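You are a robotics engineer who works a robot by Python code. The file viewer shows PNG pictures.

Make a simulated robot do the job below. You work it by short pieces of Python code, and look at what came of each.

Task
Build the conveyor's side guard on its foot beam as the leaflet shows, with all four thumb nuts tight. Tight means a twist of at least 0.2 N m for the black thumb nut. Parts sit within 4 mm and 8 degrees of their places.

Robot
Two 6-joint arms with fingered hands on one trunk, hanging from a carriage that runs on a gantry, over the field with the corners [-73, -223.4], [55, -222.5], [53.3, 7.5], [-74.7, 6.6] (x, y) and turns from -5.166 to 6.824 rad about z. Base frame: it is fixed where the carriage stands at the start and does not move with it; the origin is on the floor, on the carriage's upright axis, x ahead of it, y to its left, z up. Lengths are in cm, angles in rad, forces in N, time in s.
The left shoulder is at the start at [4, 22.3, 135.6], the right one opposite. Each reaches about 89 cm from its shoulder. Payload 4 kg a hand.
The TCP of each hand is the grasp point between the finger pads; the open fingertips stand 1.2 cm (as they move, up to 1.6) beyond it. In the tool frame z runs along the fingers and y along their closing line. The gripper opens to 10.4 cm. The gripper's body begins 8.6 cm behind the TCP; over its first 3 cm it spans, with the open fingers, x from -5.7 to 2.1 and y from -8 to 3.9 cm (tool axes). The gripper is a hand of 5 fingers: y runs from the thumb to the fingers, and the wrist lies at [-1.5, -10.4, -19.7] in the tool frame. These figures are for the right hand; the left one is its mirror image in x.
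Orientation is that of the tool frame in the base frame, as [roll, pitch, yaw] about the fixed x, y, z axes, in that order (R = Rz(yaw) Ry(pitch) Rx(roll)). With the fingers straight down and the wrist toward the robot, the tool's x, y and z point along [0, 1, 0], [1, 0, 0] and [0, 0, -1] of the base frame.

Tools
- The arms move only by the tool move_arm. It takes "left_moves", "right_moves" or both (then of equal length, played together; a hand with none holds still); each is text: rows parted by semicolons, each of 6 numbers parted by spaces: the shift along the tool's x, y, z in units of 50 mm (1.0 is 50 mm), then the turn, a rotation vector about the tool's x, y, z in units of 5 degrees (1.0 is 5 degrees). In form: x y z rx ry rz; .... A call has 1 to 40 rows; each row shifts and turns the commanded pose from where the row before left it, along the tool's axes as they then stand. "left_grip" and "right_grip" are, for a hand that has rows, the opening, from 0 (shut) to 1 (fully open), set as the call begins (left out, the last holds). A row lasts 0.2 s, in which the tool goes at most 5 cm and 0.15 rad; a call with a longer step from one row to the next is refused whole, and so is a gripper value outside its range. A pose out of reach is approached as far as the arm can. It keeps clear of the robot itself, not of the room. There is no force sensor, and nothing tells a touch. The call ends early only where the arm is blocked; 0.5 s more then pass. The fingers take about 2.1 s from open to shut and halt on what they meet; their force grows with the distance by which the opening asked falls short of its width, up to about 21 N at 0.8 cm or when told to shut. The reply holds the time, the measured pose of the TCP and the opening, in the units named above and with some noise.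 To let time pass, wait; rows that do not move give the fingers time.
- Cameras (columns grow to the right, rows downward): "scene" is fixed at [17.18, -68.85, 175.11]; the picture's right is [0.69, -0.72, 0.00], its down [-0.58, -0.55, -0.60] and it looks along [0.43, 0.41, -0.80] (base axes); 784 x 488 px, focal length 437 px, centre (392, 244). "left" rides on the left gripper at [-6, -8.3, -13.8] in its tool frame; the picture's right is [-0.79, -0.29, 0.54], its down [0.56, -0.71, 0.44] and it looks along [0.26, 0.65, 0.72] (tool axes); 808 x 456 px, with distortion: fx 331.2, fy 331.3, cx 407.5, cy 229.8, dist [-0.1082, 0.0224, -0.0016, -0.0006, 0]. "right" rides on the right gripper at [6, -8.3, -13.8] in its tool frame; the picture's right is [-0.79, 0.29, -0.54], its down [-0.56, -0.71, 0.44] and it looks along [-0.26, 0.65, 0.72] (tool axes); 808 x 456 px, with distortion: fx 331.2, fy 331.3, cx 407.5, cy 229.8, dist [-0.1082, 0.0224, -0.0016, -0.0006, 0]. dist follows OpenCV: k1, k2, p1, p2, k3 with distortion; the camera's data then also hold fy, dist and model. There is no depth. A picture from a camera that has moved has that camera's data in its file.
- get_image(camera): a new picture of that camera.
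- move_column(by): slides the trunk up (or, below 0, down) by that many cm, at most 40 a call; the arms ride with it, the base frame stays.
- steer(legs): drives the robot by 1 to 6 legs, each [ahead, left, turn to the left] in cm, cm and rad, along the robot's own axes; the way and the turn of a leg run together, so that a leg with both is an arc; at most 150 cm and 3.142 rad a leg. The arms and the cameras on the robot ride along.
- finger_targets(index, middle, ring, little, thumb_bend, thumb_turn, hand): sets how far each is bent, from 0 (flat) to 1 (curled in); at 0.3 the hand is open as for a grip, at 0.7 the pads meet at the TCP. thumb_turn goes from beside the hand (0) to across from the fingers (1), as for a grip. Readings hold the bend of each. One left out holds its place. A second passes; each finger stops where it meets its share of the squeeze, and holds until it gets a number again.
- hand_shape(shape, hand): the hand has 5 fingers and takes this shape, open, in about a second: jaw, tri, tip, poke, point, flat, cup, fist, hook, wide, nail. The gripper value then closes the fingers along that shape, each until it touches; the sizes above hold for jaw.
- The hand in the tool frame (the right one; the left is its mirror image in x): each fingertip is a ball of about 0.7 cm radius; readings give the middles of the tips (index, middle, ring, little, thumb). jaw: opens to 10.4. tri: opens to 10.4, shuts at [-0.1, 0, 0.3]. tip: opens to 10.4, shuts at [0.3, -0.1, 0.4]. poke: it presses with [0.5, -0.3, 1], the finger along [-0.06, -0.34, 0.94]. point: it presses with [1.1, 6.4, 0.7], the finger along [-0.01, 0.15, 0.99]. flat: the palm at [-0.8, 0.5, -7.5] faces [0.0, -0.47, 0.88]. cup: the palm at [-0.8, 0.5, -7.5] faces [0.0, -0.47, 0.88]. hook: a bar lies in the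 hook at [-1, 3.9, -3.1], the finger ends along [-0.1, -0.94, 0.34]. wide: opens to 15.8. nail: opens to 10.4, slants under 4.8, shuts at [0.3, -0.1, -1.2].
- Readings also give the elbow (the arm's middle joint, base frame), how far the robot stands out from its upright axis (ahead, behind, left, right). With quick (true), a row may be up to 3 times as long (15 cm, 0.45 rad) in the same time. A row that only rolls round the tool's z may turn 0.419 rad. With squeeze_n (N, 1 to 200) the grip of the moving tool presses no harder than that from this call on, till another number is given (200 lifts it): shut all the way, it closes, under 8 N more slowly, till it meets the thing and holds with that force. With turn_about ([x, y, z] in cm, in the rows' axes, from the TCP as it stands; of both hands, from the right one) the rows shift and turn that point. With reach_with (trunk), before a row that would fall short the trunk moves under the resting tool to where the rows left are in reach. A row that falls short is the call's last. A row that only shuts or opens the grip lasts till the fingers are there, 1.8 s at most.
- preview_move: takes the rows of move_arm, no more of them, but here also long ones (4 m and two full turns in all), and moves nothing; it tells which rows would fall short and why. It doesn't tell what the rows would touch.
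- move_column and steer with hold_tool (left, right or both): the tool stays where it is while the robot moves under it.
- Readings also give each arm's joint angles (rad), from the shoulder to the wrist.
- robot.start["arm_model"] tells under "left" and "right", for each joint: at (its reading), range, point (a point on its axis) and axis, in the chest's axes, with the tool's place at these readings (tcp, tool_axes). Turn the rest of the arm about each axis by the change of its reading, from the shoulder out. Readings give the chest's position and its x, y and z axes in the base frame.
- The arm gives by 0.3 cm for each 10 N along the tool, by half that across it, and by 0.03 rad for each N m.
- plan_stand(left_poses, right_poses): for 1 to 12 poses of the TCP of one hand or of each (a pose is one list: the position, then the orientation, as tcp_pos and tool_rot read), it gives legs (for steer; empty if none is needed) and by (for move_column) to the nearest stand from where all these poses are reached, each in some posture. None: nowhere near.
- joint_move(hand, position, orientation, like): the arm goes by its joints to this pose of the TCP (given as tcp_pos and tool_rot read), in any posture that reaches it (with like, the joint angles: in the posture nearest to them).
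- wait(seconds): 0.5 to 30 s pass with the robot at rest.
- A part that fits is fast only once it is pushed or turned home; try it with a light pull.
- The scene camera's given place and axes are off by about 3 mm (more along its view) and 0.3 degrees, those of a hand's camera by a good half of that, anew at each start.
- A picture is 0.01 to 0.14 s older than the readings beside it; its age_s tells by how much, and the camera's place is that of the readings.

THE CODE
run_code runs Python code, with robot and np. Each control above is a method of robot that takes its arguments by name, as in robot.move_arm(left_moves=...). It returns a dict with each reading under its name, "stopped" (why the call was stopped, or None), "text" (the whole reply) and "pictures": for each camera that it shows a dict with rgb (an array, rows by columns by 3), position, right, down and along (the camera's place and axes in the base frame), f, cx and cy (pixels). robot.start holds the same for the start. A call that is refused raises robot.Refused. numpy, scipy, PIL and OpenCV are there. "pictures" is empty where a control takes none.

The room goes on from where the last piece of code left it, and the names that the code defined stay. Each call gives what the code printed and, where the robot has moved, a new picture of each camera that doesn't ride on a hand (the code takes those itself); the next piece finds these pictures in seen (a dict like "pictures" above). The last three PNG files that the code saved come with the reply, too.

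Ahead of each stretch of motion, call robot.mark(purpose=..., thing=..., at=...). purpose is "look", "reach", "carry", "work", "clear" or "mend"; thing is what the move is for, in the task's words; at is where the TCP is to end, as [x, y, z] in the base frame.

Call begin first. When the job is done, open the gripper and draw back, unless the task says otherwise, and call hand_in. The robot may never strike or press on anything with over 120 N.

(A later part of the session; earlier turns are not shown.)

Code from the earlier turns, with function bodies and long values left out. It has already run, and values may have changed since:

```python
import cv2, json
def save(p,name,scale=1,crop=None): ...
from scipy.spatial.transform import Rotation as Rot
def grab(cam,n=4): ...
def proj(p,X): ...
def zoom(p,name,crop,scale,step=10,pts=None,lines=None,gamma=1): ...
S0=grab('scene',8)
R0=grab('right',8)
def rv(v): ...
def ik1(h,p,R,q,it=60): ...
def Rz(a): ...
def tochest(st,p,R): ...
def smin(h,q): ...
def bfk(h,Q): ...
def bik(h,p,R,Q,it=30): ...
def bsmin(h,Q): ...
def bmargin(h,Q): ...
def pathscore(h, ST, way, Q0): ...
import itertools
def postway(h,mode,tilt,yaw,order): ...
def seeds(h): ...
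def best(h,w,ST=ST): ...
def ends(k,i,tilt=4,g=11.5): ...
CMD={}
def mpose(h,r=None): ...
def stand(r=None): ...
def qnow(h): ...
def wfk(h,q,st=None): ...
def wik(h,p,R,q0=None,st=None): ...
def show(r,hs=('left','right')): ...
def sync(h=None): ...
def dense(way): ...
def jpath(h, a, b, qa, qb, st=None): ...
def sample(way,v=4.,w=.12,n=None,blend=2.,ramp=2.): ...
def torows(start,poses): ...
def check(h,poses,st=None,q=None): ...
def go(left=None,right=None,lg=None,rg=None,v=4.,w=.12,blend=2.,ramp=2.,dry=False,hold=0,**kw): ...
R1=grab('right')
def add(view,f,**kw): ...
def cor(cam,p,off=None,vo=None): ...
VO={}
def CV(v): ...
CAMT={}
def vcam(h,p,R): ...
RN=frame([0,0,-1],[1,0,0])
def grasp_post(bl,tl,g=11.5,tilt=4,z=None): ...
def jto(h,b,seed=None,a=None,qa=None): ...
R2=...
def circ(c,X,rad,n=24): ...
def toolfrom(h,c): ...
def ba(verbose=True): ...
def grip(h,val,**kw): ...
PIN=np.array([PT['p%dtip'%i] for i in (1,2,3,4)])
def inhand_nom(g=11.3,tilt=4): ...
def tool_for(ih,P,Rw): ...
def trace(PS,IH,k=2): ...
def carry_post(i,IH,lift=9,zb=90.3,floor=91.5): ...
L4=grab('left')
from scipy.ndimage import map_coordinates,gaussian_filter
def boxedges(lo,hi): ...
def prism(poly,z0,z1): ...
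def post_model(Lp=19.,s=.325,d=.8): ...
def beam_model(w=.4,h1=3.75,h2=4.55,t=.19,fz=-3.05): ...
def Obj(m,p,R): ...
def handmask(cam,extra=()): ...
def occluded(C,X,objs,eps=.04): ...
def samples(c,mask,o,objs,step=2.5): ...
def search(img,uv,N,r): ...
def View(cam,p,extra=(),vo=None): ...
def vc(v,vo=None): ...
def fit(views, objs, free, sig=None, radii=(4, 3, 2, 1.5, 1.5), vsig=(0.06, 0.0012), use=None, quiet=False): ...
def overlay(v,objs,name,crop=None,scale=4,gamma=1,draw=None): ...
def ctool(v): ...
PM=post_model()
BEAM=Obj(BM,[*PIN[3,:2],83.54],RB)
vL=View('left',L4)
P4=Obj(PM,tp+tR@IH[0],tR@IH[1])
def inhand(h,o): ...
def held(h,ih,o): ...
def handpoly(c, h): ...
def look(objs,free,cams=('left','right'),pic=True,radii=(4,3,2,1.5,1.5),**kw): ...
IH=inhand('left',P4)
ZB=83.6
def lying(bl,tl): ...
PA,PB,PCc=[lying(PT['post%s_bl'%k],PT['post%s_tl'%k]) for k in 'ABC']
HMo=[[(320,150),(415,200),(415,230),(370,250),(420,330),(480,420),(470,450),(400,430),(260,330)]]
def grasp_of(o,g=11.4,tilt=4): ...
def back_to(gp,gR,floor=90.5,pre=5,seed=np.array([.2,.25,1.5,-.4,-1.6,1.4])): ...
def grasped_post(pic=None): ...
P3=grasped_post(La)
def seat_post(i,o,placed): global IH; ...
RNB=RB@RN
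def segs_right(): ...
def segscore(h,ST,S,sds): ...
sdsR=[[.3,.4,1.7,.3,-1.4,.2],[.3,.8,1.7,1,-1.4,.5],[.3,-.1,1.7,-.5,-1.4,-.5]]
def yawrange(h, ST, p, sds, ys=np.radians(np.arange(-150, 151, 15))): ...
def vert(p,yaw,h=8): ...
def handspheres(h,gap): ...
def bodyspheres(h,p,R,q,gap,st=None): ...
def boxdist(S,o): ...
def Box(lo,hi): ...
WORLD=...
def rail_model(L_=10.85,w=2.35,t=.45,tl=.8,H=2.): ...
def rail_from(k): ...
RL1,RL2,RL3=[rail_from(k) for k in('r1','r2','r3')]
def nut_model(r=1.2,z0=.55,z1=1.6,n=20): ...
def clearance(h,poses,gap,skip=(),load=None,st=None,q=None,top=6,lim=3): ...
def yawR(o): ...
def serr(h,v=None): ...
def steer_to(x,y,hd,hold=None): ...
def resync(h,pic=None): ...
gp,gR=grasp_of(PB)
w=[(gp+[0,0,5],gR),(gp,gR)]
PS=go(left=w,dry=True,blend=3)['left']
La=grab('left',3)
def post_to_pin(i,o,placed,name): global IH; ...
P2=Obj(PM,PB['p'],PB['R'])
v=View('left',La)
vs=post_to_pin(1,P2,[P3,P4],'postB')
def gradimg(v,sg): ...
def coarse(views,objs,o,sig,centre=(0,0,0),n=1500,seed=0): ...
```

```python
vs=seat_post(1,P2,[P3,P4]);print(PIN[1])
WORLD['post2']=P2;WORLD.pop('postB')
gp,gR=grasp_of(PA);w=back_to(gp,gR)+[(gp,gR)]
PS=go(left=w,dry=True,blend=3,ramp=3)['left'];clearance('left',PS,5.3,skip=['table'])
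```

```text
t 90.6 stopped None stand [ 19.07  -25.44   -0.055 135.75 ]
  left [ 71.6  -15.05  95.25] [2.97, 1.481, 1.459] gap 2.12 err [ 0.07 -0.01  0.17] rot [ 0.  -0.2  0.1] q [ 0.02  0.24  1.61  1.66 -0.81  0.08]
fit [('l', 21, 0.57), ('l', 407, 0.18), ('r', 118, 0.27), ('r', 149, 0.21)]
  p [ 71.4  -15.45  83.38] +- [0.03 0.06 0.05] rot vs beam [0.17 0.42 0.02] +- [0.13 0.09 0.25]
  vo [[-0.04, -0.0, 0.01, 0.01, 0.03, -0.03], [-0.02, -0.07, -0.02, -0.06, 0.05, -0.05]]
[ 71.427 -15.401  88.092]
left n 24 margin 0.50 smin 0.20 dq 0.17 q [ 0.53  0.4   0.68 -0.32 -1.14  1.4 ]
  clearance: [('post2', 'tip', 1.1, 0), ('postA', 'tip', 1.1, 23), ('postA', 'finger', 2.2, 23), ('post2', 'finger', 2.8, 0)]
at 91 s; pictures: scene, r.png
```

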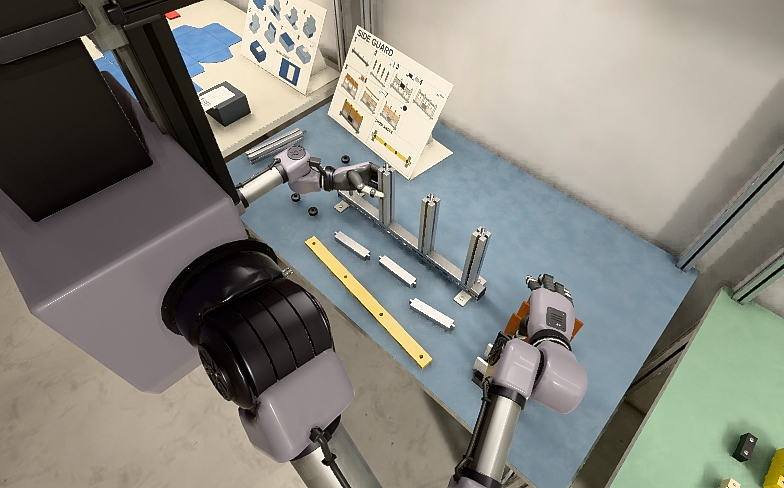

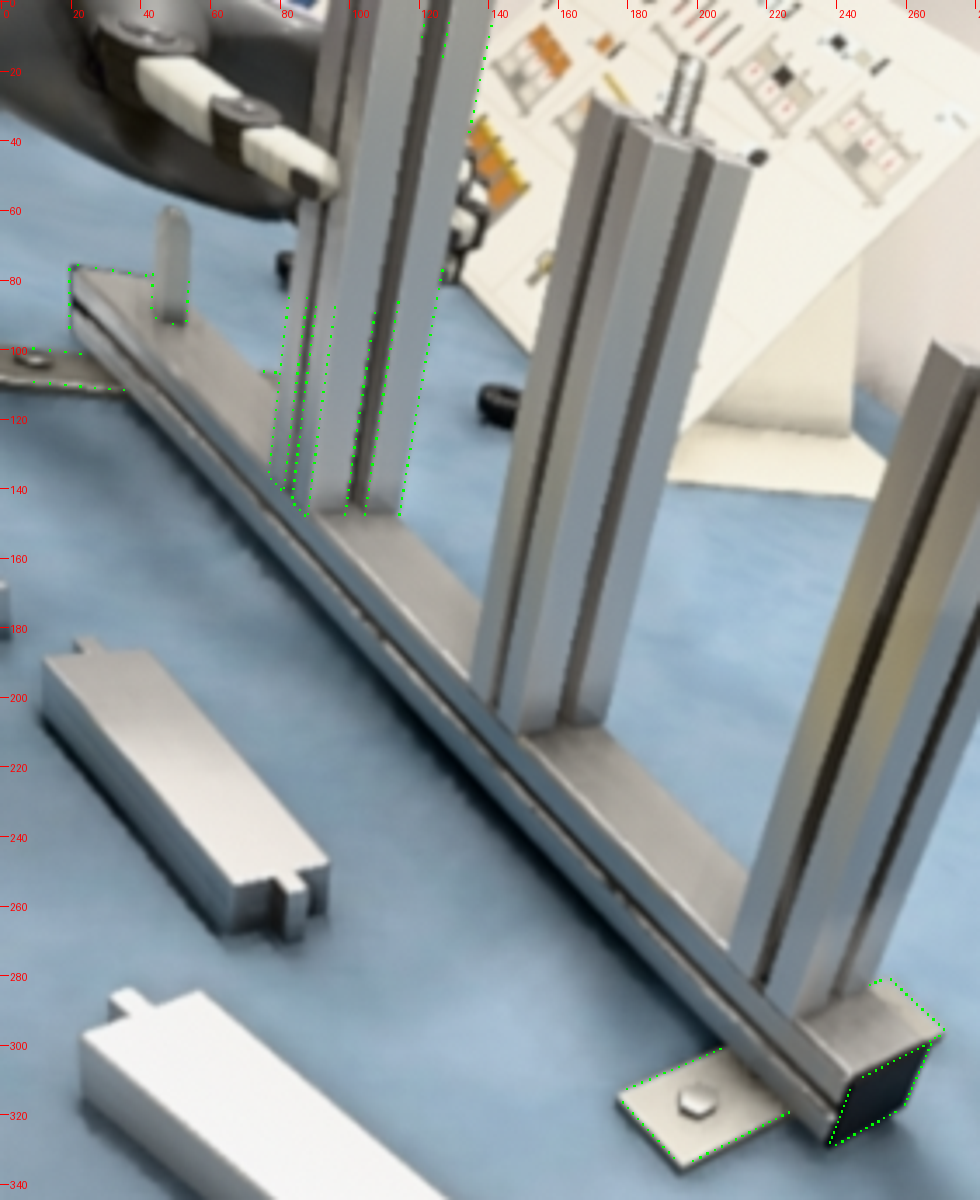

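```python
P2['p'][2]=ZB
robot.mark(purpose='clear',thing='third post',at=CMD['left'][0].tolist())
grip('left',.52)
robot.mark(purpose='reach',thing='fourth post',at=gp.tolist())
go(left=w,blend=3,ramp=3)
r=grip('left',0)
assert 1.8<r['left_finger_gap']<3
P1=Obj(PM,np.zeros(3),np.eye(3));held('left',IH,P1)
v=View('left',grab('left',3));coarse([v],[P1],P1,[.3,.3,.1,.015,.015,.03],(0,0,11));fit([v],[P1],[P1],sig=[.4,.4,.1,.03,.03,.05],radii=(3,2,1.5),vsig=(.002,.0001))
overlay(v,[P1],'l.png',(200,160,600,456),3)
```

```text
t 92.2 stopped None stand [ 19.05  -25.45   -0.055 135.74 ]
  left [ 71.63 -14.99  94.91] [2.997, 1.481, 1.485] gap 5.3 err [ 0.1   0.05 -0.17] rot [ 0.1 -0.1  0.1] q [ 0.02  0.24  1.61  1.66 -0.81  0.08]
  tips [[-0.88, 3.42, 0.41], [0.99, 3.4, 0.42], [2.9, 3.38, 0.08], [5.06, 3.38, -1.23], [0.01, -3.51, 0.28]] bend [0.49, 0.49, 0.49, 0.5, 0.5, 1.0]
t 97.3 stopped None stand [ 19.05  -25.46   -0.055 135.74 ]
  left [72.27 32.98 81.63] [3.139, -0.068, 3.012] gap 5.33 err [ 0.09 -0.05 -0.25] rot [ 0.1 -0.1 -0.1] q [ 0.53  0.4   0.68 -0.33 -1.14  1.4 ]
t 99.2 stopped None stand [ 19.06  -25.45   -0.055 135.74 ]
  left [72.3  32.93 81.81] [3.137, -0.07, 3.007] gap 2.1 err [ 0.12 -0.1  -0.07] rot [ 0.3 -0.  -0.4] q [ 0.52  0.4   0.68 -0.33 -1.14  1.4 ]
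  tips [[-0.71, 1.81, 0.31], [0.98, 1.69, 0.38], [2.69, 1.67, 0.12], [4.64, 1.51, -1.18], [-0.05, -2.11, 0.26]] bend [0.63, 0.63, 0.62, 0.65, 0.59, 1.0]
  coarse [ 0.3  -0.19 -0.01] [ 2.2  0.5 -0. ]
fit [('l', 467, 0.36)]
  p [60.93 34.1  81.47] +- [0.01 0.02 0.03] rot vs beam [72.73 64.44 64.29] +- [0.25 0.19 0.12]
  vo [[0.0, 0.0, 0.0, 0.0, -0.0, 0.0]]
at 99 s; pictures: scene, l.png
```

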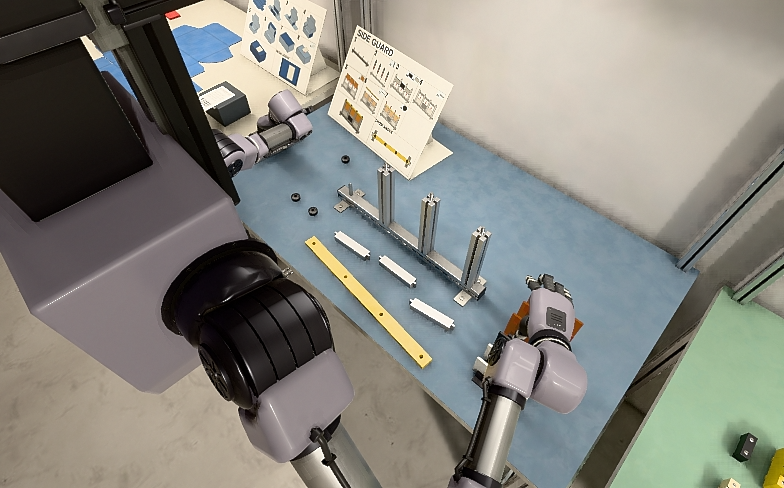

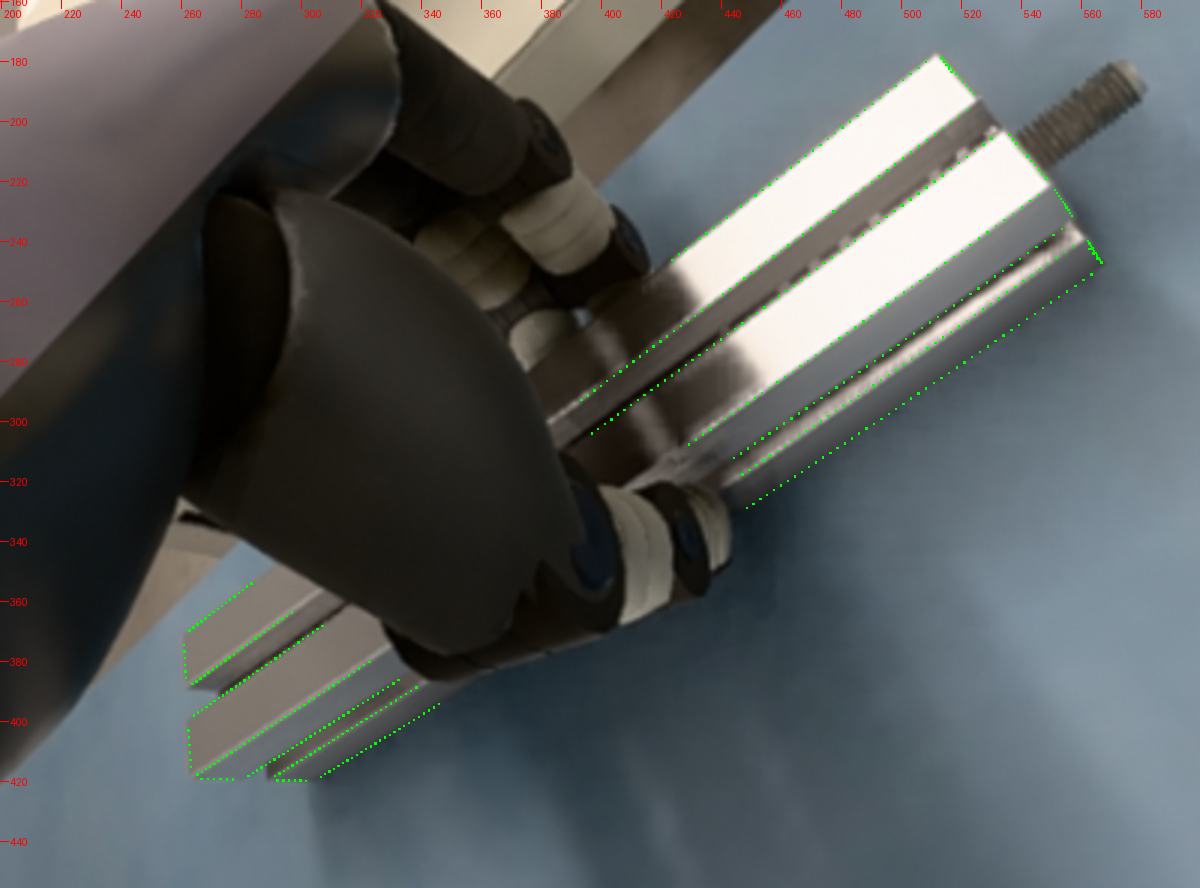

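```python
IH=inhand('left',P1);w=carry_post(0,IH,zb=89.2)
PS=go(left=w,dry=True,blend=4,v=3.5,w=.11)['left'];clearance('left',PS,2.3,skip=['table','postA'],load=(IH,PM))
robot.mark(purpose='carry',thing='fourth post',at=w[-1][0].tolist())
go(left=w,blend=4,v=3.5,w=.11);held('left',IH,P1)
def views(cams):
    vs=[]
    for cam in cams:
        p=grab(cam,3);ex=[]
        for h in('left','right'):
            if h!=cam: ex+=handpoly(cor(cam,p),h)
        vs.append(View(cam,p,ex))
    return vs
G=[BEAM,P1,P2,P3,P4]
vs=views(('left','right','scene'));coarse(vs,G,P1,[.3,.3,.2,.02,.02,.04],(0,0,11))
fit(vs,G,[P1],use=[BEAM,P1],radii=(3,2,1.5,1.5));print(PIN[0])
overlay(vs[1],G,'r.png',(0,0,180,200),5,draw=[P1,BEAM]);overlay(vs[0],G,'l.png',(200,160,600,456),3,draw=[P1,BEAM,P2])
```

```text
left n 24 margin 0.43 smin 0.22 dq 0.16 q [ 0.06  0.65  1.51  2.16 -0.9  -0.01]
  clearance: [('beam', 'load', 1.7, 23)]
t 104.8 stopped None stand [ 19.04  -25.45   -0.055 135.74 ]
  left [ 71.42  -0.96 100.33] [2.839, 1.506, 1.273] gap 1.96 err [-0.07 -0.01 -0.18] rot [-0.1 -0.   0. ] q [ 0.06  0.65  1.5   2.17 -0.91 -0.02]
  coarse [-0.1   0.05 -0.17] [ 1.3  0.4 -3.3]
fit [('l', 49, 0.28), ('l', 434, 0.15), ('r', 131, 0.25), ('r', 89, 0.19), ('s', 80, 0.15), ('s', 101, 0.14)]
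  p [71.11 -0.98 88.98] +- [0.02 0.03 0.04] rot vs beam [ 1.45  0.61 -3.19] +- [0.16 0.11 0.25]
  vo [[-0.07, -0.01, 0.04, -0.01, 0.03, -0.02], [-0.0, -0.06, -0.04, -0.09, 0.06, -0.05], [0.01, 0.0, -0.01, 0.0, -0.01, -0.0]]
[71.327 -1.43  88.084]
at 105 s; pictures: scene, r.png, l.png
```

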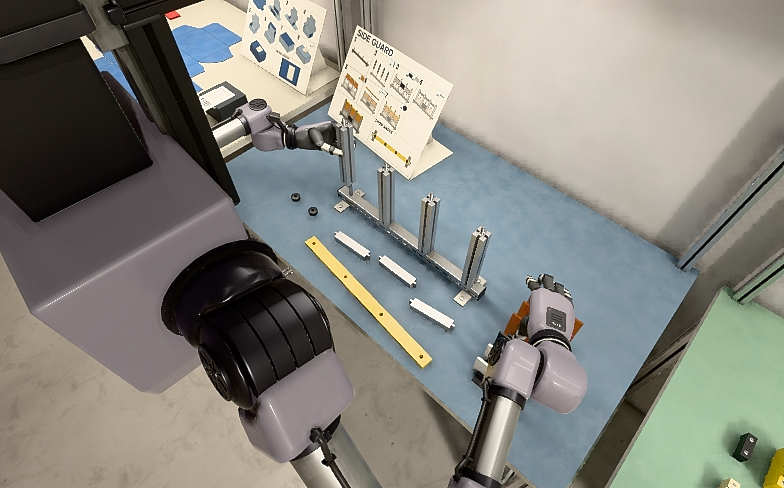

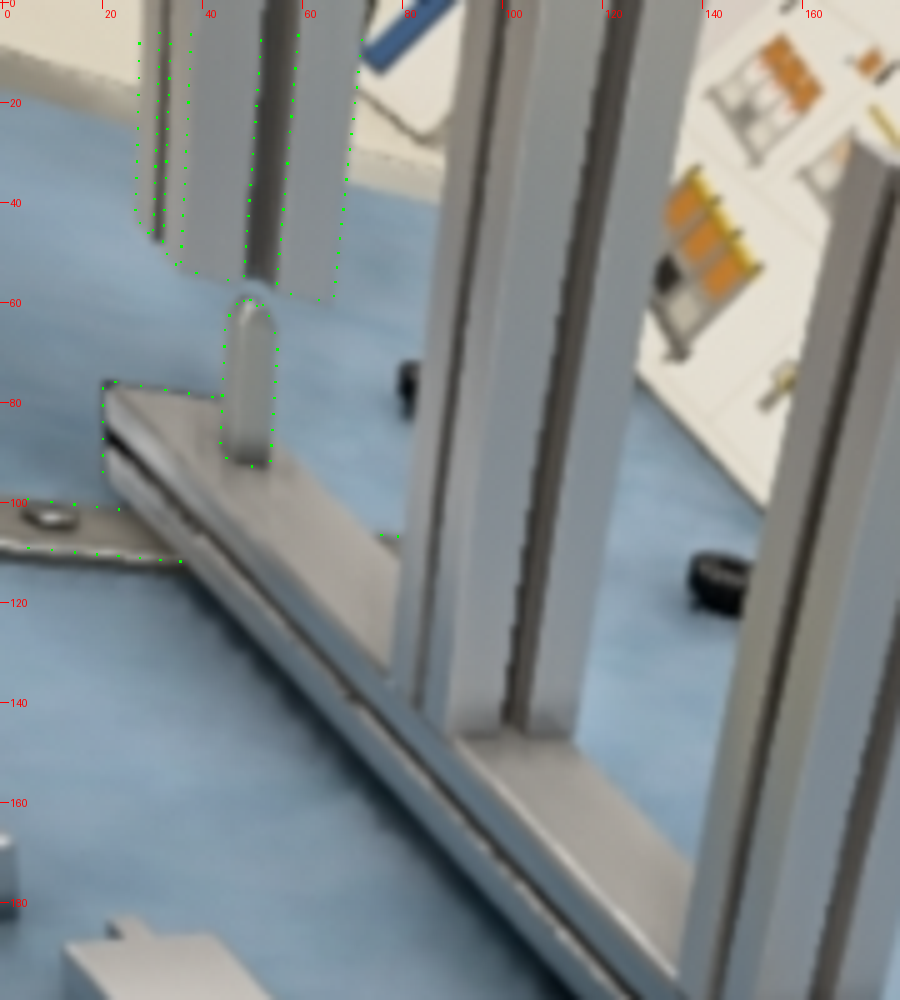

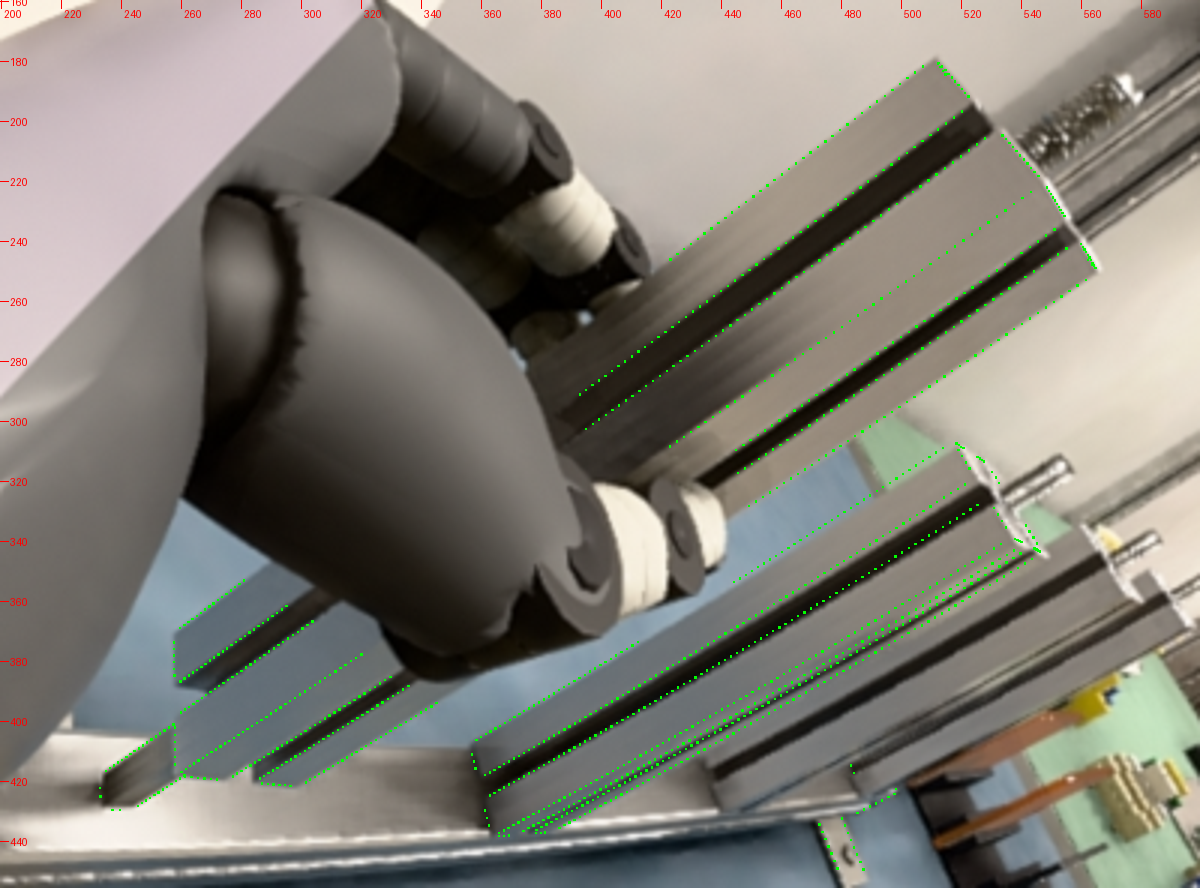

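```python
vs=seat_post(0,P1,[P2,P3,P4]);print(PIN[0])
WORLD['post1']=P1;WORLD.pop('postA')
zoom(vs[0]['p'],'l.png',(225,340,400,456),7,10,gamma=.7)
```

```text
t 107.7 stopped None stand [ 19.07  -25.44   -0.055 135.75 ]
  left [71.54 -1.06 95.15] [2.407, 1.52, 0.894] gap 2.06 err [-0.03  0.03  0.14] rot [-0.  -0.3 -0.2] q [ 0.09  0.56  1.31  2.22 -0.96 -0.22]
fit [('l', 31, 0.2), ('l', 465, 0.15), ('r', 108, 0.25), ('r', 99, 0.18)]
  p [71.34 -1.4  83.64] +- [0.04 0.04 0.04] rot vs beam [0.16 0.04 0.22] +- [0.18 0.13 0.23]
  vo [[-0.03, -0.03, -0.03, -0.01, 0.01, 0.0], [-0.03, -0.07, -0.01, -0.06, 0.03, -0.05]]
[71.327 -1.43  88.084]
at 108 s; pictures: scene, r.png, l.png
```

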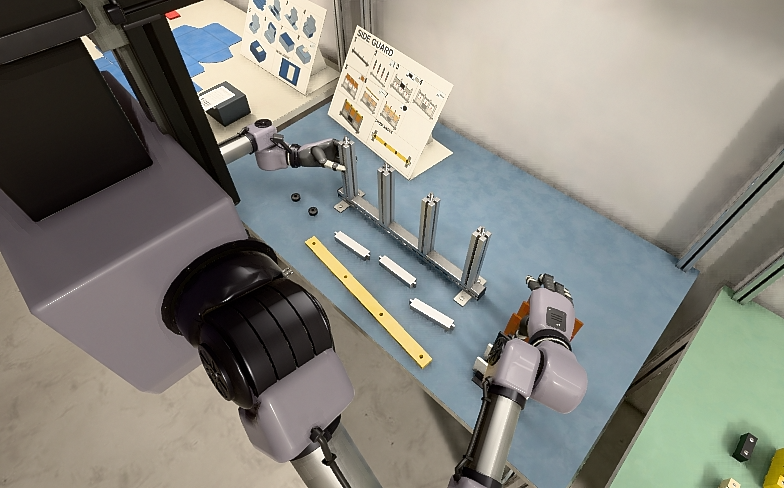

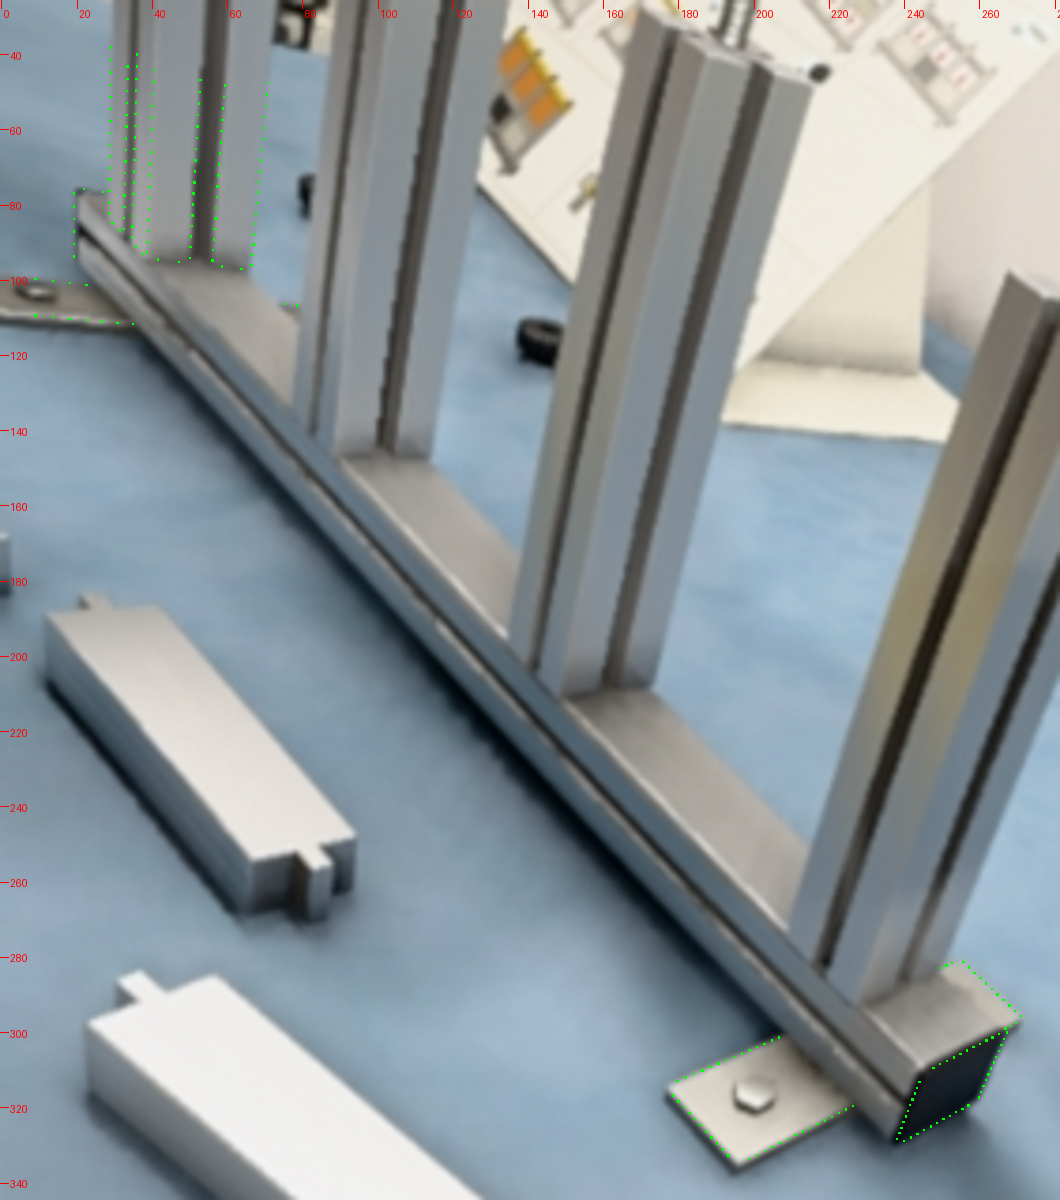

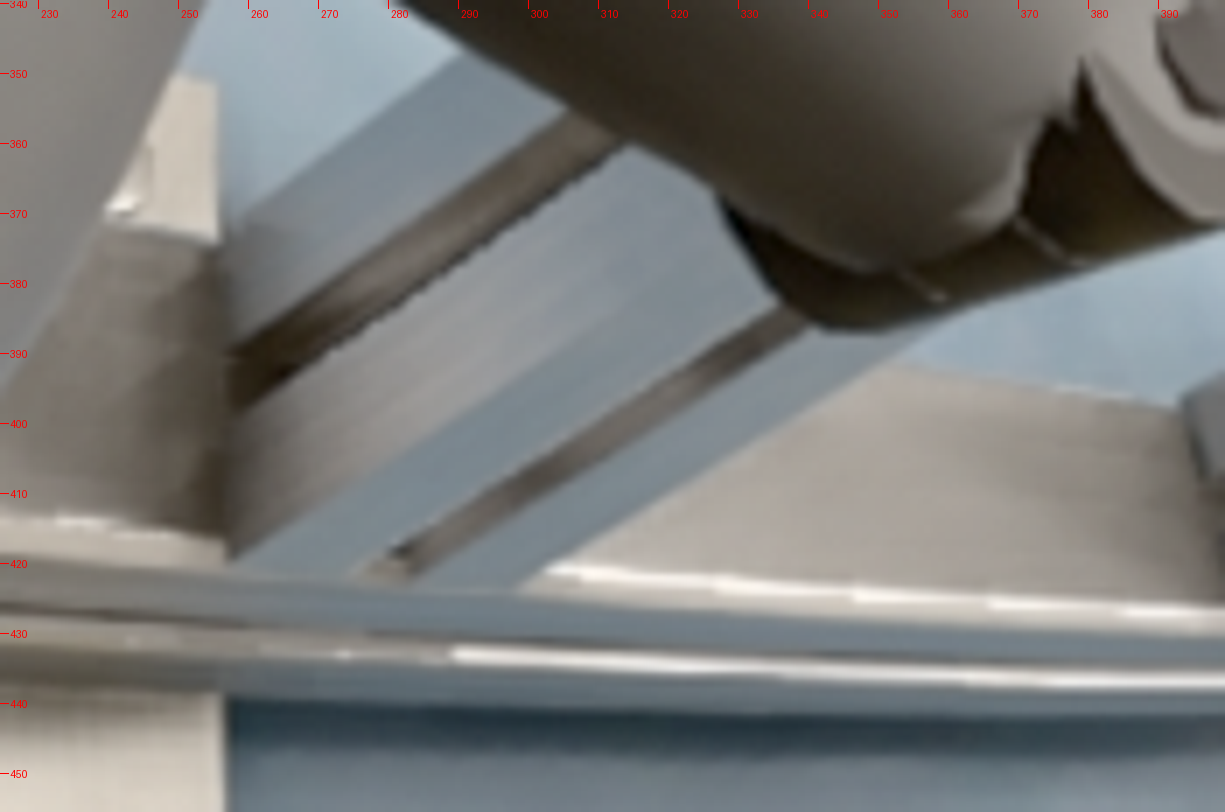

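```python
def panel_model(T,W,H): return dict(Box([-T/2,-W/2,0],[T/2,W/2,H]),dims=np.array([T,W,H]))
def fitdims(views,objs,groups,basis,make,sig,radii=(3,2,1.5,1.5)):
    # groups: list of (dims, [objects]); alternates pose fit and a joint linear solve with dims
    free=[o for d,os in groups for o in os]
    for r in radii:
        rows=[];rhs=[];nd=len(groups[0][0]);npar=6*len(free)+nd*len(groups)
        for v in views:
            c=vc(v)
            for gi,(d,os) in enumerate(groups):
                for o in os:
                    X,uv,N=samples(c,v['mask'],o,objs)
                    if len(X)<2: continue
                    off,wt=search(v['img'],uv,N,r);W=o['p']+X@o['R'].T;J=np.zeros((len(X),npar));i=[f is o for f in free].index(True)
                    dd=lambda D:((proj(c,W+1e-3*D)-uv)*N).sum(1)/1e-3
                    for k in range(3): J[:,6*i+k]=dd(np.eye(3)[k]);J[:,6*i+3+k]=dd(np.cross(np.eye(3)[k],W-o['p']))
                    for k,B in enumerate(basis(X,d)): J[:,6*len(free)+nd*gi+k]=dd(B@o['R'].T)
                    w_=np.sqrt(wt/(1+(off/.7)**2));rows.append(J*w_[:,None]);rhs.append(off*w_)
        pr=np.r_[np.tile(sig,len(free)),np.full(nd*len(groups),.3)]
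        A=np.vstack(rows+[np.diag(1/pr)]);x=np.linalg.lstsq(A,np.r_[np.concatenate(rhs),np.zeros(npar)],rcond=None)[0]
        for i,o in enumerate(free): o['p']=o['p']+x[6*i:6*i+3];o['R']=rv(x[6*i+3:6*i+6])@o['R']
        for gi,(d,os) in enumerate(groups):
            d+=x[6*len(free)+nd*gi:][:nd]
            for o in os: o['m']=make(*d)
    sd_=np.sqrt(np.diag(np.linalg.inv(A.T@A)))[6*len(free):]
    print([d.round(3) for d,os in groups],sd_)
boxbasis=lambda X,d:[X*[1/d[0],0,0],X*[0,1/d[1],0],X*[0,0,1/d[2]]]
dl=np.array([.5,12.4,7.]);da=np.array([.5,12.4,10.1])
PAN=[Obj(panel_model(*(dl if i<3 else da)),[55.62+4*i,-63.6,80.5],np.eye(3)) for i in range(6)]
RK=Obj(dict(E=[],B=[([53.7,-68.6,80],[77.5,-58.7,80.5])]+[([55.62+4*i+s*.55-.22,-68.6,80.4],[55.62+4*i+s*.55+.22,-58.7,82.4]) for i in range(6) for s in(-1,1)]),[0,0,0],np.eye(3))
vR1=View('right',R1,[],VO['R1']);vS0=View('scene',S0,[],VO['S0']);vL4=View('left',L4,[],vL['vo'])
fitdims([vR1,vS0,vL4],PAN+[RK],[(dl,PAN[:3]),(da,PAN[3:])],boxbasis,panel_model,[.2,.2,.05,.002,.02,.01],radii=(4,3,2,2,1.5,1.5))
for o in PAN: print(o['p'].round(2),np.degrees(Rot.from_matrix(o['R']).as_rotvec()).round(1),(o['p']+o['R'][:,2]*o['m']['dims'][2]).round(2))
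overlay(vR1,PAN+[RK],'r.png',(0,150,290,420),5,draw=PAN)
ds=np.array([.325]);Ptmp=Obj(PM,P1['p'],P1['R'])
fitdims([vs[0]],[Ptmp,BEAM],[(ds,[Ptmp])],lambda X,d:[np.where(np.abs(np.abs(X)-d[0])<1e-4,np.sign(X),0)*[1,1,0]],lambda s:post_model(19,s),[.1,.1,.1,.01,.01,.01],radii=(2,1.5,1.5))
dr=np.array([10.85,2.35,.45,.8,2.])
def railbasis(X,d):
    ax=np.abs(X);s=np.sign(X);tg_=ax[:,0]<=d[2]/2+1e-6
    return [X*[0,1,0]/np.maximum(ax[:,1:2]*2,d[0]),s*[.5,0,0]*(ax[:,:1]>d[1]/2-1e-4),s*[.5,0,0]*(np.abs(ax[:,:1]-d[2]/2)<1e-4),s*[0,1,0]*(ax[:,1:2]>d[0]/2+d[3]-1e-4),X*[0,0,1/d[4]]]
fitdims([View('right',R2,[],VO['R2']),View('right',R0,[],VO['R0']),vs[1]],[RL1,RL2,BEAM],[(dr,[RL1,RL2])],railbasis,rail_model,[.2,.2,.01,.001,.001,.02],radii=(2,1.5,1.5))
print(RL1['p'],RL2['p'])
```

```text
[array([ 0.535, 12.419,  7.062]), array([ 0.477, 12.374,  9.954])] [0.01  0.033 0.06  0.01  0.019 0.042]
[ 55.77 -63.59  80.56] [-0.  -0.3  0.3] [ 55.73 -63.58  87.62]
[ 59.9  -63.45  80.53] [ 0.1 -1.3  0.4] [ 59.75 -63.46  87.59]
[ 63.82 -63.47  80.46] [ 0.1 -0.4  0.3] [ 63.78 -63.47  87.52]
[ 67.77 -63.45  80.53] [-0.  -0.   0.5] [ 67.77 -63.45  90.48]
[ 71.79 -63.41  80.52] [-0.1 -0.1  0.4] [ 71.78 -63.39  90.47]
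[ 75.81 -63.37  80.55] [ 0.  -0.2  0.5] [ 75.77 -63.37  90.5 ]
[array([0.314])] [0.005]
[array([10.841,  2.291,  0.482,  0.775,  1.976])] [0.025 0.009 0.019 0.02  0.017]
[ 62.682 -27.705  79.986] [ 59.474 -42.009  79.992]
at 108 s; pictures: r.png
```

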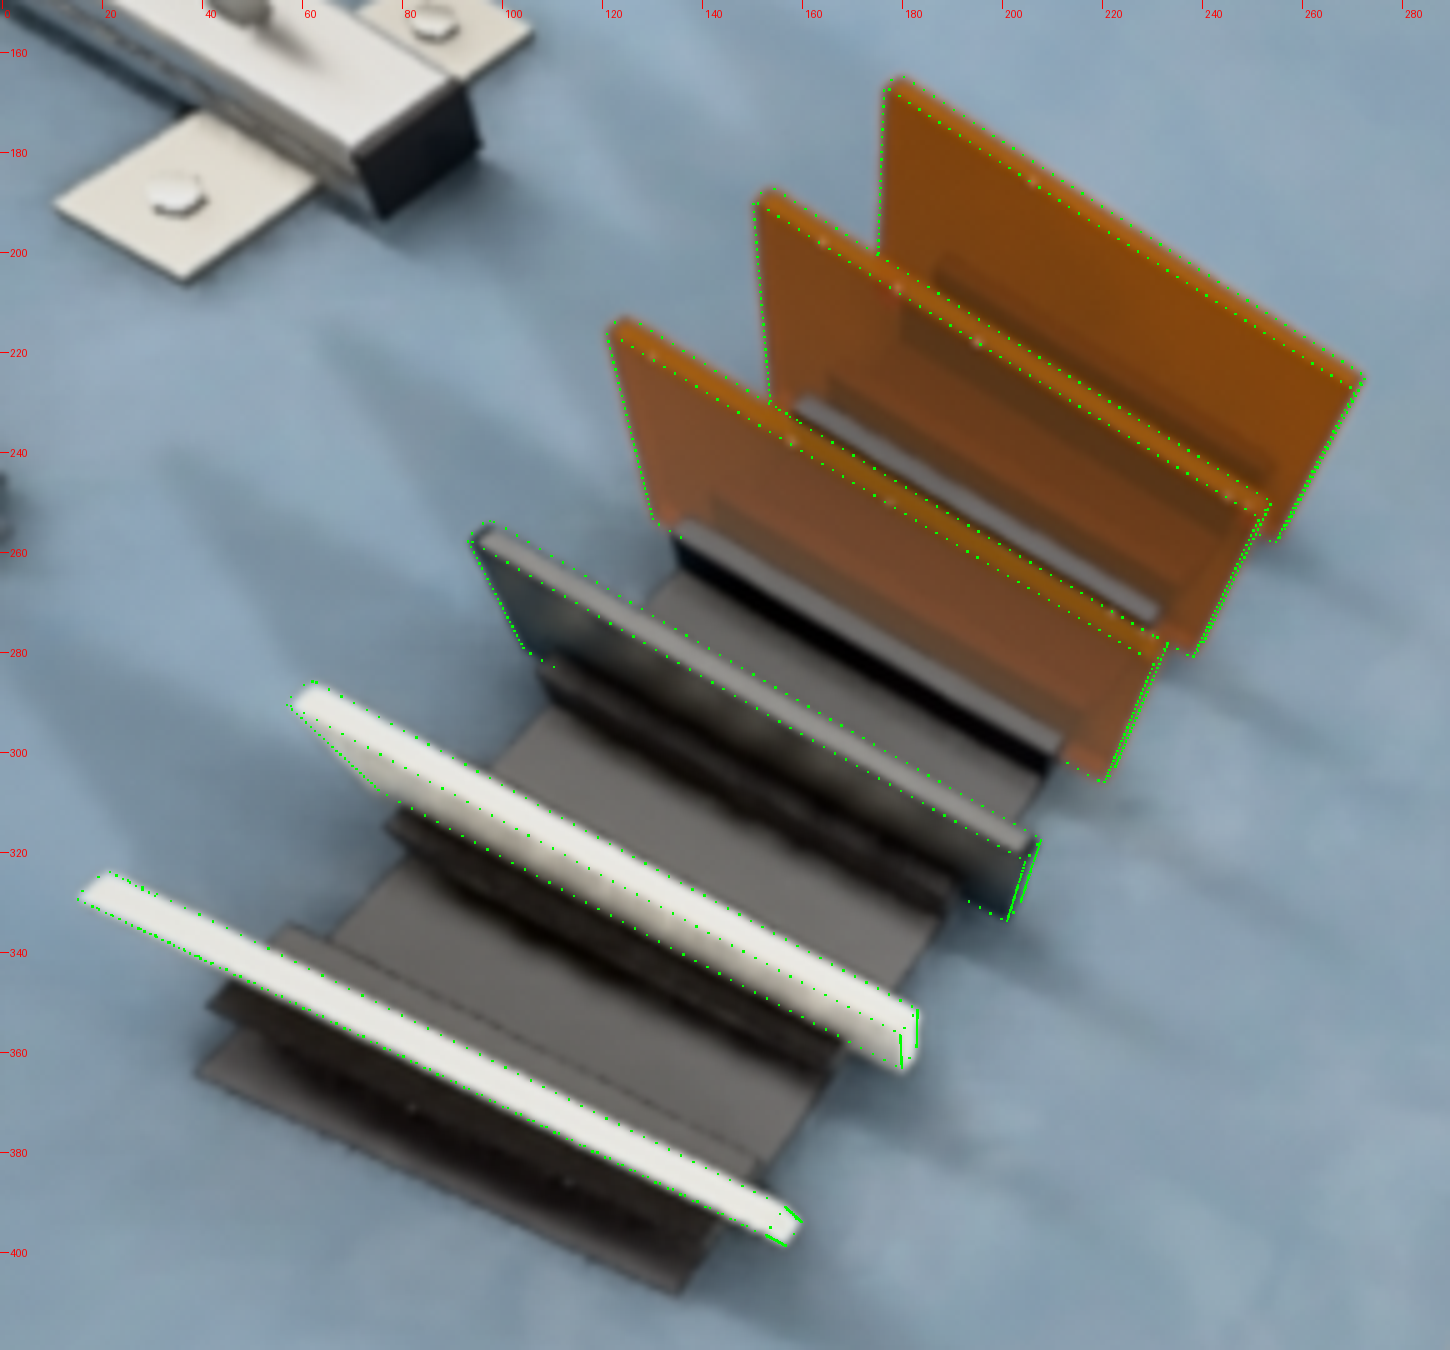

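```python
dl[:]=[.5,12.4,7.02];da[:]=[.5,12.4,9.95]
for i,o in enumerate(PAN): o['m']=panel_model(*(dl if i<3 else da))
RM=rail_model(10.82,2.3,.5,.79,2.);PM=post_model(19,.32)
for o in(RL1,RL2,RL3): o['m']=RM
for o in(P1,P2,P3,P4): o['m']=PM
def vv(p,z1,R=RNB): return [(np.array(p,float),R),(np.array([p[0],p[1],z1]),R)]
TK={'g1':vv([55.7,-61.8,86.9],91),'blk':vv([63.8,-61.7,86.9],91),'a1':vv([67.8,-61.7,89.8],94),'a2':vv([71.8,-61.7,89.8],94),'a3':vv([75.8,-61.7,89.8],94),
'b1':vv([71.4,-6.6,90],112.8),'b2':vv([71.5,-20.6,90],112.8),'b3':vv([71.6,-34.6,90],112.8),'r3':vv([60.5,-11.6,81.4],90),'r2':vv([59.5,-40.2,81.4],90),'cap':vv([51.7,-25,81.2],90),'cap2':vv([71.5,-21,103],107)}
ST6=np.array(list(itertools.product([-4,0,4,8,12,16],[-28,-24,-20,-16,-12,-8,-4,0],[.2,.3,.4,.5,.6,.7],[138,142,146,150])),float)
M6=segscore('right',ST6,list(TK.values()),sdsR[:2]);ks=list(TK);print(ks)
for sub in [ks,['g1','blk','a1','b1','b2','b3','r3','r2'],['g1','blk','a1','a2','b1','b2','b3','r3','r2','cap'],['a2','a3','b2','b3','cap','cap2']]:
    print(sub);ii=[ks.index(k) for k in sub]
    for j in np.argsort(-M6[ii].min(0))[:5]: print('  ',ST6[j],M6[:,j].round(2))
```

```text
['g1', 'blk', 'a1', 'a2', 'a3', 'b1', 'b2', 'b3', 'r3', 'r2', 'cap', 'cap2']
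['g1', 'blk', 'a1', 'a2', 'a3', 'b1', 'b2', 'b3', 'r3', 'r2', 'cap', 'cap2']
   [  8.  -28.    0.7 150. ] [0.15 0.25 0.28 0.33 0.34 0.19 0.44 0.46 0.16 0.47 0.19 0.46]
   [  4.  -24.    0.6 146. ] [0.15 0.31 0.3  0.38 0.36 0.2  0.42 0.44 0.17 0.62 0.25 0.48]
   [  4.  -20.    0.5 146. ] [0.19 0.36 0.39 0.38 0.28 0.15 0.42 0.46 0.14 0.62 0.26 0.44]
   [  0.  -20.    0.5 142. ] [0.11 0.38 0.41 0.39 0.2  0.21 0.42 0.41 0.18 0.74 0.31 0.48]
   [  8.  -24.    0.6 150. ] [0.1  0.29 0.33 0.35 0.33 0.14 0.41 0.5  0.14 0.45 0.2  0.42]
['g1', 'blk', 'a1', 'b1', 'b2', 'b3', 'r3', 'r2']
   [  0.  -12.    0.4 142. ] [ 0.22  0.34  0.32 -1.   -1.    0.22  0.43  0.48  0.22  0.68  0.43  0.53]
   [  0.  -16.    0.5 146. ] [ 0.21  0.29  0.3   0.07 -1.    0.27  0.49  0.56  0.26  0.58  0.43  0.56]
   [ -4.  -12.    0.4 138. ] [ 0.21  0.35  0.26 -1.   -1.    0.27  0.43  0.45  0.26  0.74  0.48  0.55]
   [  4.  -16.    0.5 150. ] [ 0.19  0.24  0.27  0.15 -1.    0.22  0.49  0.63  0.23  0.44  0.37  0.52]
   [  0.   -8.    0.3 138. ] [ 0.27  0.35  0.27 -1.   -1.    0.18  0.37  0.41  0.18  0.75  0.45  0.49]
['g1', 'blk', 'a1', 'a2', 'b1', 'b2', 'b3', 'r3', 'r2', 'cap']
   [  8.  -28.    0.7 150. ] [0.15 0.25 0.28 0.33 0.34 0.19 0.44 0.46 0.16 0.47 0.19 0.46]
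   [  0.  -16.    0.4 142. ] [ 0.28  0.41  0.42  0.27 -1.    0.16  0.42  0.44  0.15  0.73  0.32  0.44]
   [  4.  -24.    0.6 146. ] [0.15 0.31 0.3  0.38 0.36 0.2  0.42 0.44 0.17 0.62 0.25 0.48]
   [  4.  -16.    0.5 150. ] [ 0.19  0.24  0.27  0.15 -1.    0.22  0.49  0.63  0.23  0.44  0.37  0.52]
   [  4.  -20.    0.5 146. ] [0.19 0.36 0.39 0.38 0.28 0.15 0.42 0.46 0.14 0.62 0.26 0.44]
['a2', 'a3', 'b2', 'b3', 'cap', 'cap2']
   [  0.  -28.    0.7 146. ] [ 0.15  0.31  0.3   0.36  0.31 -1.    0.45  0.48  0.27  0.62  0.33  0.57]
   [  0.  -24.    0.6 142. ] [-1.    0.26  0.26  0.38  0.35  0.26  0.38  0.39  0.21  0.73  0.31  0.53]
   [  0.  -20.    0.5 138. ] [-1.    0.23  0.28  0.42  0.35  0.2   0.32  0.31  0.16  0.66  0.3   0.46]
   [  4.  -16.    0.5 142. ] [-1.    0.2   0.22  0.35  0.3   0.21  0.31  0.44  0.18  0.68  0.36  0.47]
   [  8.  -16.    0.5 146. ] [-1.    0.22  0.24  0.32  0.3   0.14  0.36  0.44  0.14  0.58  0.29  0.49]
at 108 s; pictures: none, as the robot has not moved
```

```python
SR_=np.array([4,-22,.55,146.]);s0=stand()
rs=np.random.RandomState(2);cands=[]
tg=np.array([[71.3,-1.4,102.6],[71.3,-1.4,110],[71.6,-43.4,102.6],[71.6,-43.4,110],[71.6,-43.4,86],[71.4,-12,88]])
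hm=cv2.dilate(handmask('left',HMo),np.ones((31,31),np.uint8))
N=30000
Pp=rs.uniform([45,0,100],[72,28,122],(N,3));Rr=[Rz(a)@rv([b,c,0])@RN for a,b,c in rs.uniform([-1.9,-.6,-.8],[.3,.6,.3],(N,3))]
keep=[]
for i in range(N):
    p,R=Pp[i],Rr[i];C=p+R@CAMT['left'][0];Rm=CAMT['left'][1]@R.T;x=(tg-C)@Rm.T
    if (x[:,2]<8).any(): continue
    n=x[:,:2]/x[:,2:];r2=(n**2).sum(1,keepdims=True)
    if r2.max()>1.5: continue
    uv=n*(1-.1082*r2+.0224*r2**2)*331.2+[407.5,229.8]
    if uv[:,0].min()<420 or uv[:,0].max()>770 or uv[:,1].min()<20 or uv[:,1].max()>435 or hm[uv[:,1].astype(int),uv[:,0].astype(int)].any(): continue
    if min((p+np.array(t)@R.T)[1] for t in[[-1,4,.4],[5,4,-1],[0,-4,.3]])<7.5 or C[1]<9: continue
    keep.append(i)
keep=np.array(keep);RK_=np.array([Rr[i] for i in keep]);print(len(keep))
def bsolve(h,st,P,R,sd_):
    Rm=Rz(-st[2]);Q,ok=bik(h,(P-st[[0,1,3]])@Rm.T,Rm@R,np.tile(sd_,(len(P),1)) if np.ndim(sd_)==1 else sd_,40);return Q,np.where(ok,np.minimum(bmargin(h,Q),2*bsmin(h,Q)),-1)
Q,m=bsolve('left',s0,Pp[keep],RK_,np.array([.3,.6,1.6,1.2,-1.3,-.3]));Q0=Q.copy()
for st in[np.r_[s0[:3],146]]+[np.r_[s0[:3]+(SR_[:3]-s0[:3])*t,146] for t in(.25,.5,.75,1)]:
    Q,m2=bsolve('left',st,Pp[keep],RK_,Q);m=np.minimum(m,m2)
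C=Pp[keep]+RK_@CAMT['left'][0];sc=np.where(m>.12,-np.linalg.norm((C-[71.5,5,114])*[1.5,1,1],axis=1),-1e3)
for j in np.argsort(-sc)[:6]: print(Pp[keep[j]].round(0),np.degrees(Rot.from_matrix(RK_[j]@RN.T).as_rotvec()).round(0),'cam',C[j].round(0),round(m[j],2),Q0[j].round(2),Q[j].round(2))
jb=np.argmax(sc);obsL=(Pp[keep[jb]],RK_[jb]);qobs=Q0[jb];print(proj(vcam('left',*obsL),tg).round(0).tolist())
```

```text
1660
[ 50.  17. 111.] [-22. -21. -26.] cam [ 36.  20. 121.] -1.0 [-0.34  1.75  1.8   2.36 -0.37 -1.36] [ 0.51  0.04  1.5   1.04 -1.47 -0.72]
[ 60.  24. 122.] [-27. -39. -63.] cam [ 48.  36. 126.] -1.0 [-0.02  1.58  1.19  2.86 -1.7  -1.62] [ 1.4   0.09  0.05  1.37 -1.85 -1.73]
[ 65.  18. 118.] [-21. -23. -70.] cam [ 56.  30. 126.] -1.0 [ 0.18  1.41  1.5   2.5  -1.4  -1.25] [ 1.11 -0.06  0.69  1.06 -1.87 -1.41]
[ 66.  14. 121.] [-31.  -9. -40.] cam [ 56.  22. 133.] -1.0 [-0.04  1.72  1.72  2.66 -0.94 -0.73] [ 1.23 -0.13  0.53  0.95 -1.58 -0.85]
[ 68.  12. 119.] [-22.  -8. -31.] cam [ 58.  16. 131.] -1.0 [-0.08  1.73  1.96  2.23 -0.62 -0.3 ] [ 1.45 -0.2   0.03  0.85 -1.17 -0.95]
[ 63.  24. 120.] [-26. -18. -28.] cam [ 51.  29. 131.] -1.0 [ 0.08  1.71  1.74  2.36 -0.5  -0.48] [ 1.44  0.02  0.03  1.1  -1.3  -1.15]
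[[461.0, 202.0], [443.0, 151.0], [623.0, 91.0], [617.0, 50.0], [632.0, 171.0], [535.0, 246.0]]
at 108 s; pictures: none, as the robot has not moved
```

```python
N=120000
Pp=rs.uniform([35,-2,98],[70,28,122],(N,3));E=rs.uniform([-1.9,-.8,-.9],[.3,.8,.5],(N,3));Rr=(Rot.from_rotvec(E[:,:1]*[0,0,1])*Rot.from_rotvec(np.c_[E[:,1:],0*E[:,0]])).as_matrix()@RN
C=Pp+Rr@CAMT['left'][0];x=np.einsum('nkj,nij->nki',tg[None]-C[:,None],CAMT['left'][1]@Rr.transpose(0,2,1))
n=x[...,:2]/np.maximum(x[...,2:],1e-3);r2=(n**2).sum(2,keepdims=True);uv=n*(1-.1082*r2+.0224*r2**2)*331.2+[407.5,229.8]
k=(r2.max((1,2))<1.5)&(uv[...,0].min(1)>420)&(uv[...,0].max(1)<775)&(uv[...,1].min(1)>20)&(uv[...,1].max(1)<435)&(C[:,1]>9)&(Pp[:,1]>11)
keep=np.where(k)[0];keep=keep[~hm[uv[keep,:,1].astype(int),uv[keep,:,0].astype(int)].any(1)];print(len(keep))
Q,m=bsolve('left',SR_,Pp[keep],Rr[keep],np.array([.6,.1,1.2,1.1,-1.4,-.8]))
sc=np.where(m>.12,-np.linalg.norm((C[keep]-[71.5,5,112])*[1.5,1,1],axis=1),-1e3)
for j in np.argsort(-sc)[:8]: print(Pp[keep[j]].round(0),np.degrees(Rot.from_matrix(Rr[keep[j]]@RN.T).as_rotvec()).round(0),'cam',C[keep[j]].round(0),round(m[j],2),Q[j].round(2))
jb=np.argmax(sc);obsL=(Pp[keep[jb]],Rr[keep[jb]]);qobs=Q[jb];print(proj(vcam('left',*obsL),tg).round(0).tolist())
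```

```text
5455
[ 61.  13. 117.] [-33.  10.  -4.] cam [ 56.  16. 133.] 0.19 [ 1.17 -0.21  0.57  0.6  -1.48 -0.22]
[ 66.  13. 115.] [ 17. -53. -65.] cam [ 51.  21. 116.] 0.17 [ 1.02 -0.11  0.6   1.29 -1.29 -2.16]
[ 67.  12. 119.] [ -6. -27. -39.] cam [ 52.  15. 127.] 0.18 [ 0.99 -0.22  0.89  0.83 -1.29 -1.11]
[ 63.  12. 117.] [-38.  -4.  -9.] cam [ 54.  17. 130.] 0.24 [ 1.05 -0.16  0.72  0.82 -1.37 -0.35]
[ 66.  13. 120.] [-12. -12. -32.] cam [ 54.  16. 132.] 0.18 [ 1.16 -0.22  0.66  0.69 -1.36 -0.86]
[ 64.  12. 119.] [-17.  -5. -26.] cam [ 53.  15. 132.] 0.16 [ 1.1  -0.24  0.75  0.61 -1.44 -0.66]
[ 66.  14. 122.] [-37. -12.  -8.] cam [ 54.  18. 134.] 0.24 [ 1.07 -0.16  0.79  0.83 -1.31 -0.32]
[ 59.  12. 120.] [-44.  18.   5.] cam [ 56.  18. 136.] 0.22 [ 1.14 -0.18  0.69  0.67 -1.66  0.08]
[[483.0, 227.0], [499.0, 183.0], [701.0, 144.0], [737.0, 104.0], [642.0, 208.0], [518.0, 258.0]]
at 108 s; pictures: none, as the robot has not moved
```

```python
obsL=(np.array([65,14.5,118.]),rv(np.radians([-8,-25,-41]))@RN)
print(ik1('left',*tochest(SR_,*obsL),qobs),proj(vcam('left',*obsL),tg).round(0).tolist())
WORLD.pop('rack');WORLD['rackbase']=RK
for i,o in enumerate(PAN): WORLD['pan%d'%i]=o
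def panel_grasp(o,depth=1.0,off=1.7):
    top=o['p']+o['R'][:,2]*o['m']['dims'][2];Ry=Rz(np.arctan2(o['R'][1,0],o['R'][0,0]))
    return top+Ry@[0,off,-depth+.36],Ry@RN
gp,gR=panel_grasp(PAN[0]);print(gp)
p,R=CMD['left'];lw=[(p+[0,6,2],R),(p+[-3,10,7],rv([.25,0,0])@R)]
rw=[(gp+[0,0,7],gR)]
PS=go(left=lw,right=rw,dry=True,blend=3);ql=clearance('left',PS['left'],5.2,skip=['table']);qr=clearance('right',PS['right'],10.4,skip=['table'])
for st in[np.r_[s0[:3],146]]+[np.r_[s0[:3]+(SR_[:3]-s0[:3])*t,146] for t in(.25,.5,.75,1)]:
    qr,ok=wik('right',*rw[-1],qr,st);print(ok,qr.round(2),round(smin('right',qr),2))
```

```text
(array([ 1.037, -0.153,  0.791,  0.905, -1.336, -1.162]), True) [[557.0, 256.0], [523.0, 206.0], [644.0, 63.0], [626.0, 22.0], [676.0, 141.0], [631.0, 267.0]]
[ 55.724 -61.885  86.941]
left n 8 margin 0.47 smin 0.26 dq 0.10 q [-0.1   1.    1.56  2.39 -0.8  -0.16]
right n 8 margin 0.25 smin 0.23 dq 0.16 q [-0.32  0.51  2.27  0.33 -1.24  0.28]
  clearance: [('post1', 'tip', 0.8, 0), ('post1', 'finger', 2.7, 0)]
  clearance: []
True [-0.32  0.33  1.98  0.26 -1.    0.08] 0.39
True [-0.42  0.54  1.95  0.27 -0.86  0.37] 0.37
True [-0.59  0.77  1.89  0.21 -0.69  0.75] 0.28
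True [-0.83  1.02  1.77 -0.02 -0.47  1.35] 0.13
False [-1.08  1.25  1.53 -0.85 -0.25  2.57] 0.04
at 108 s; pictures: none, as the robot has not moved
```

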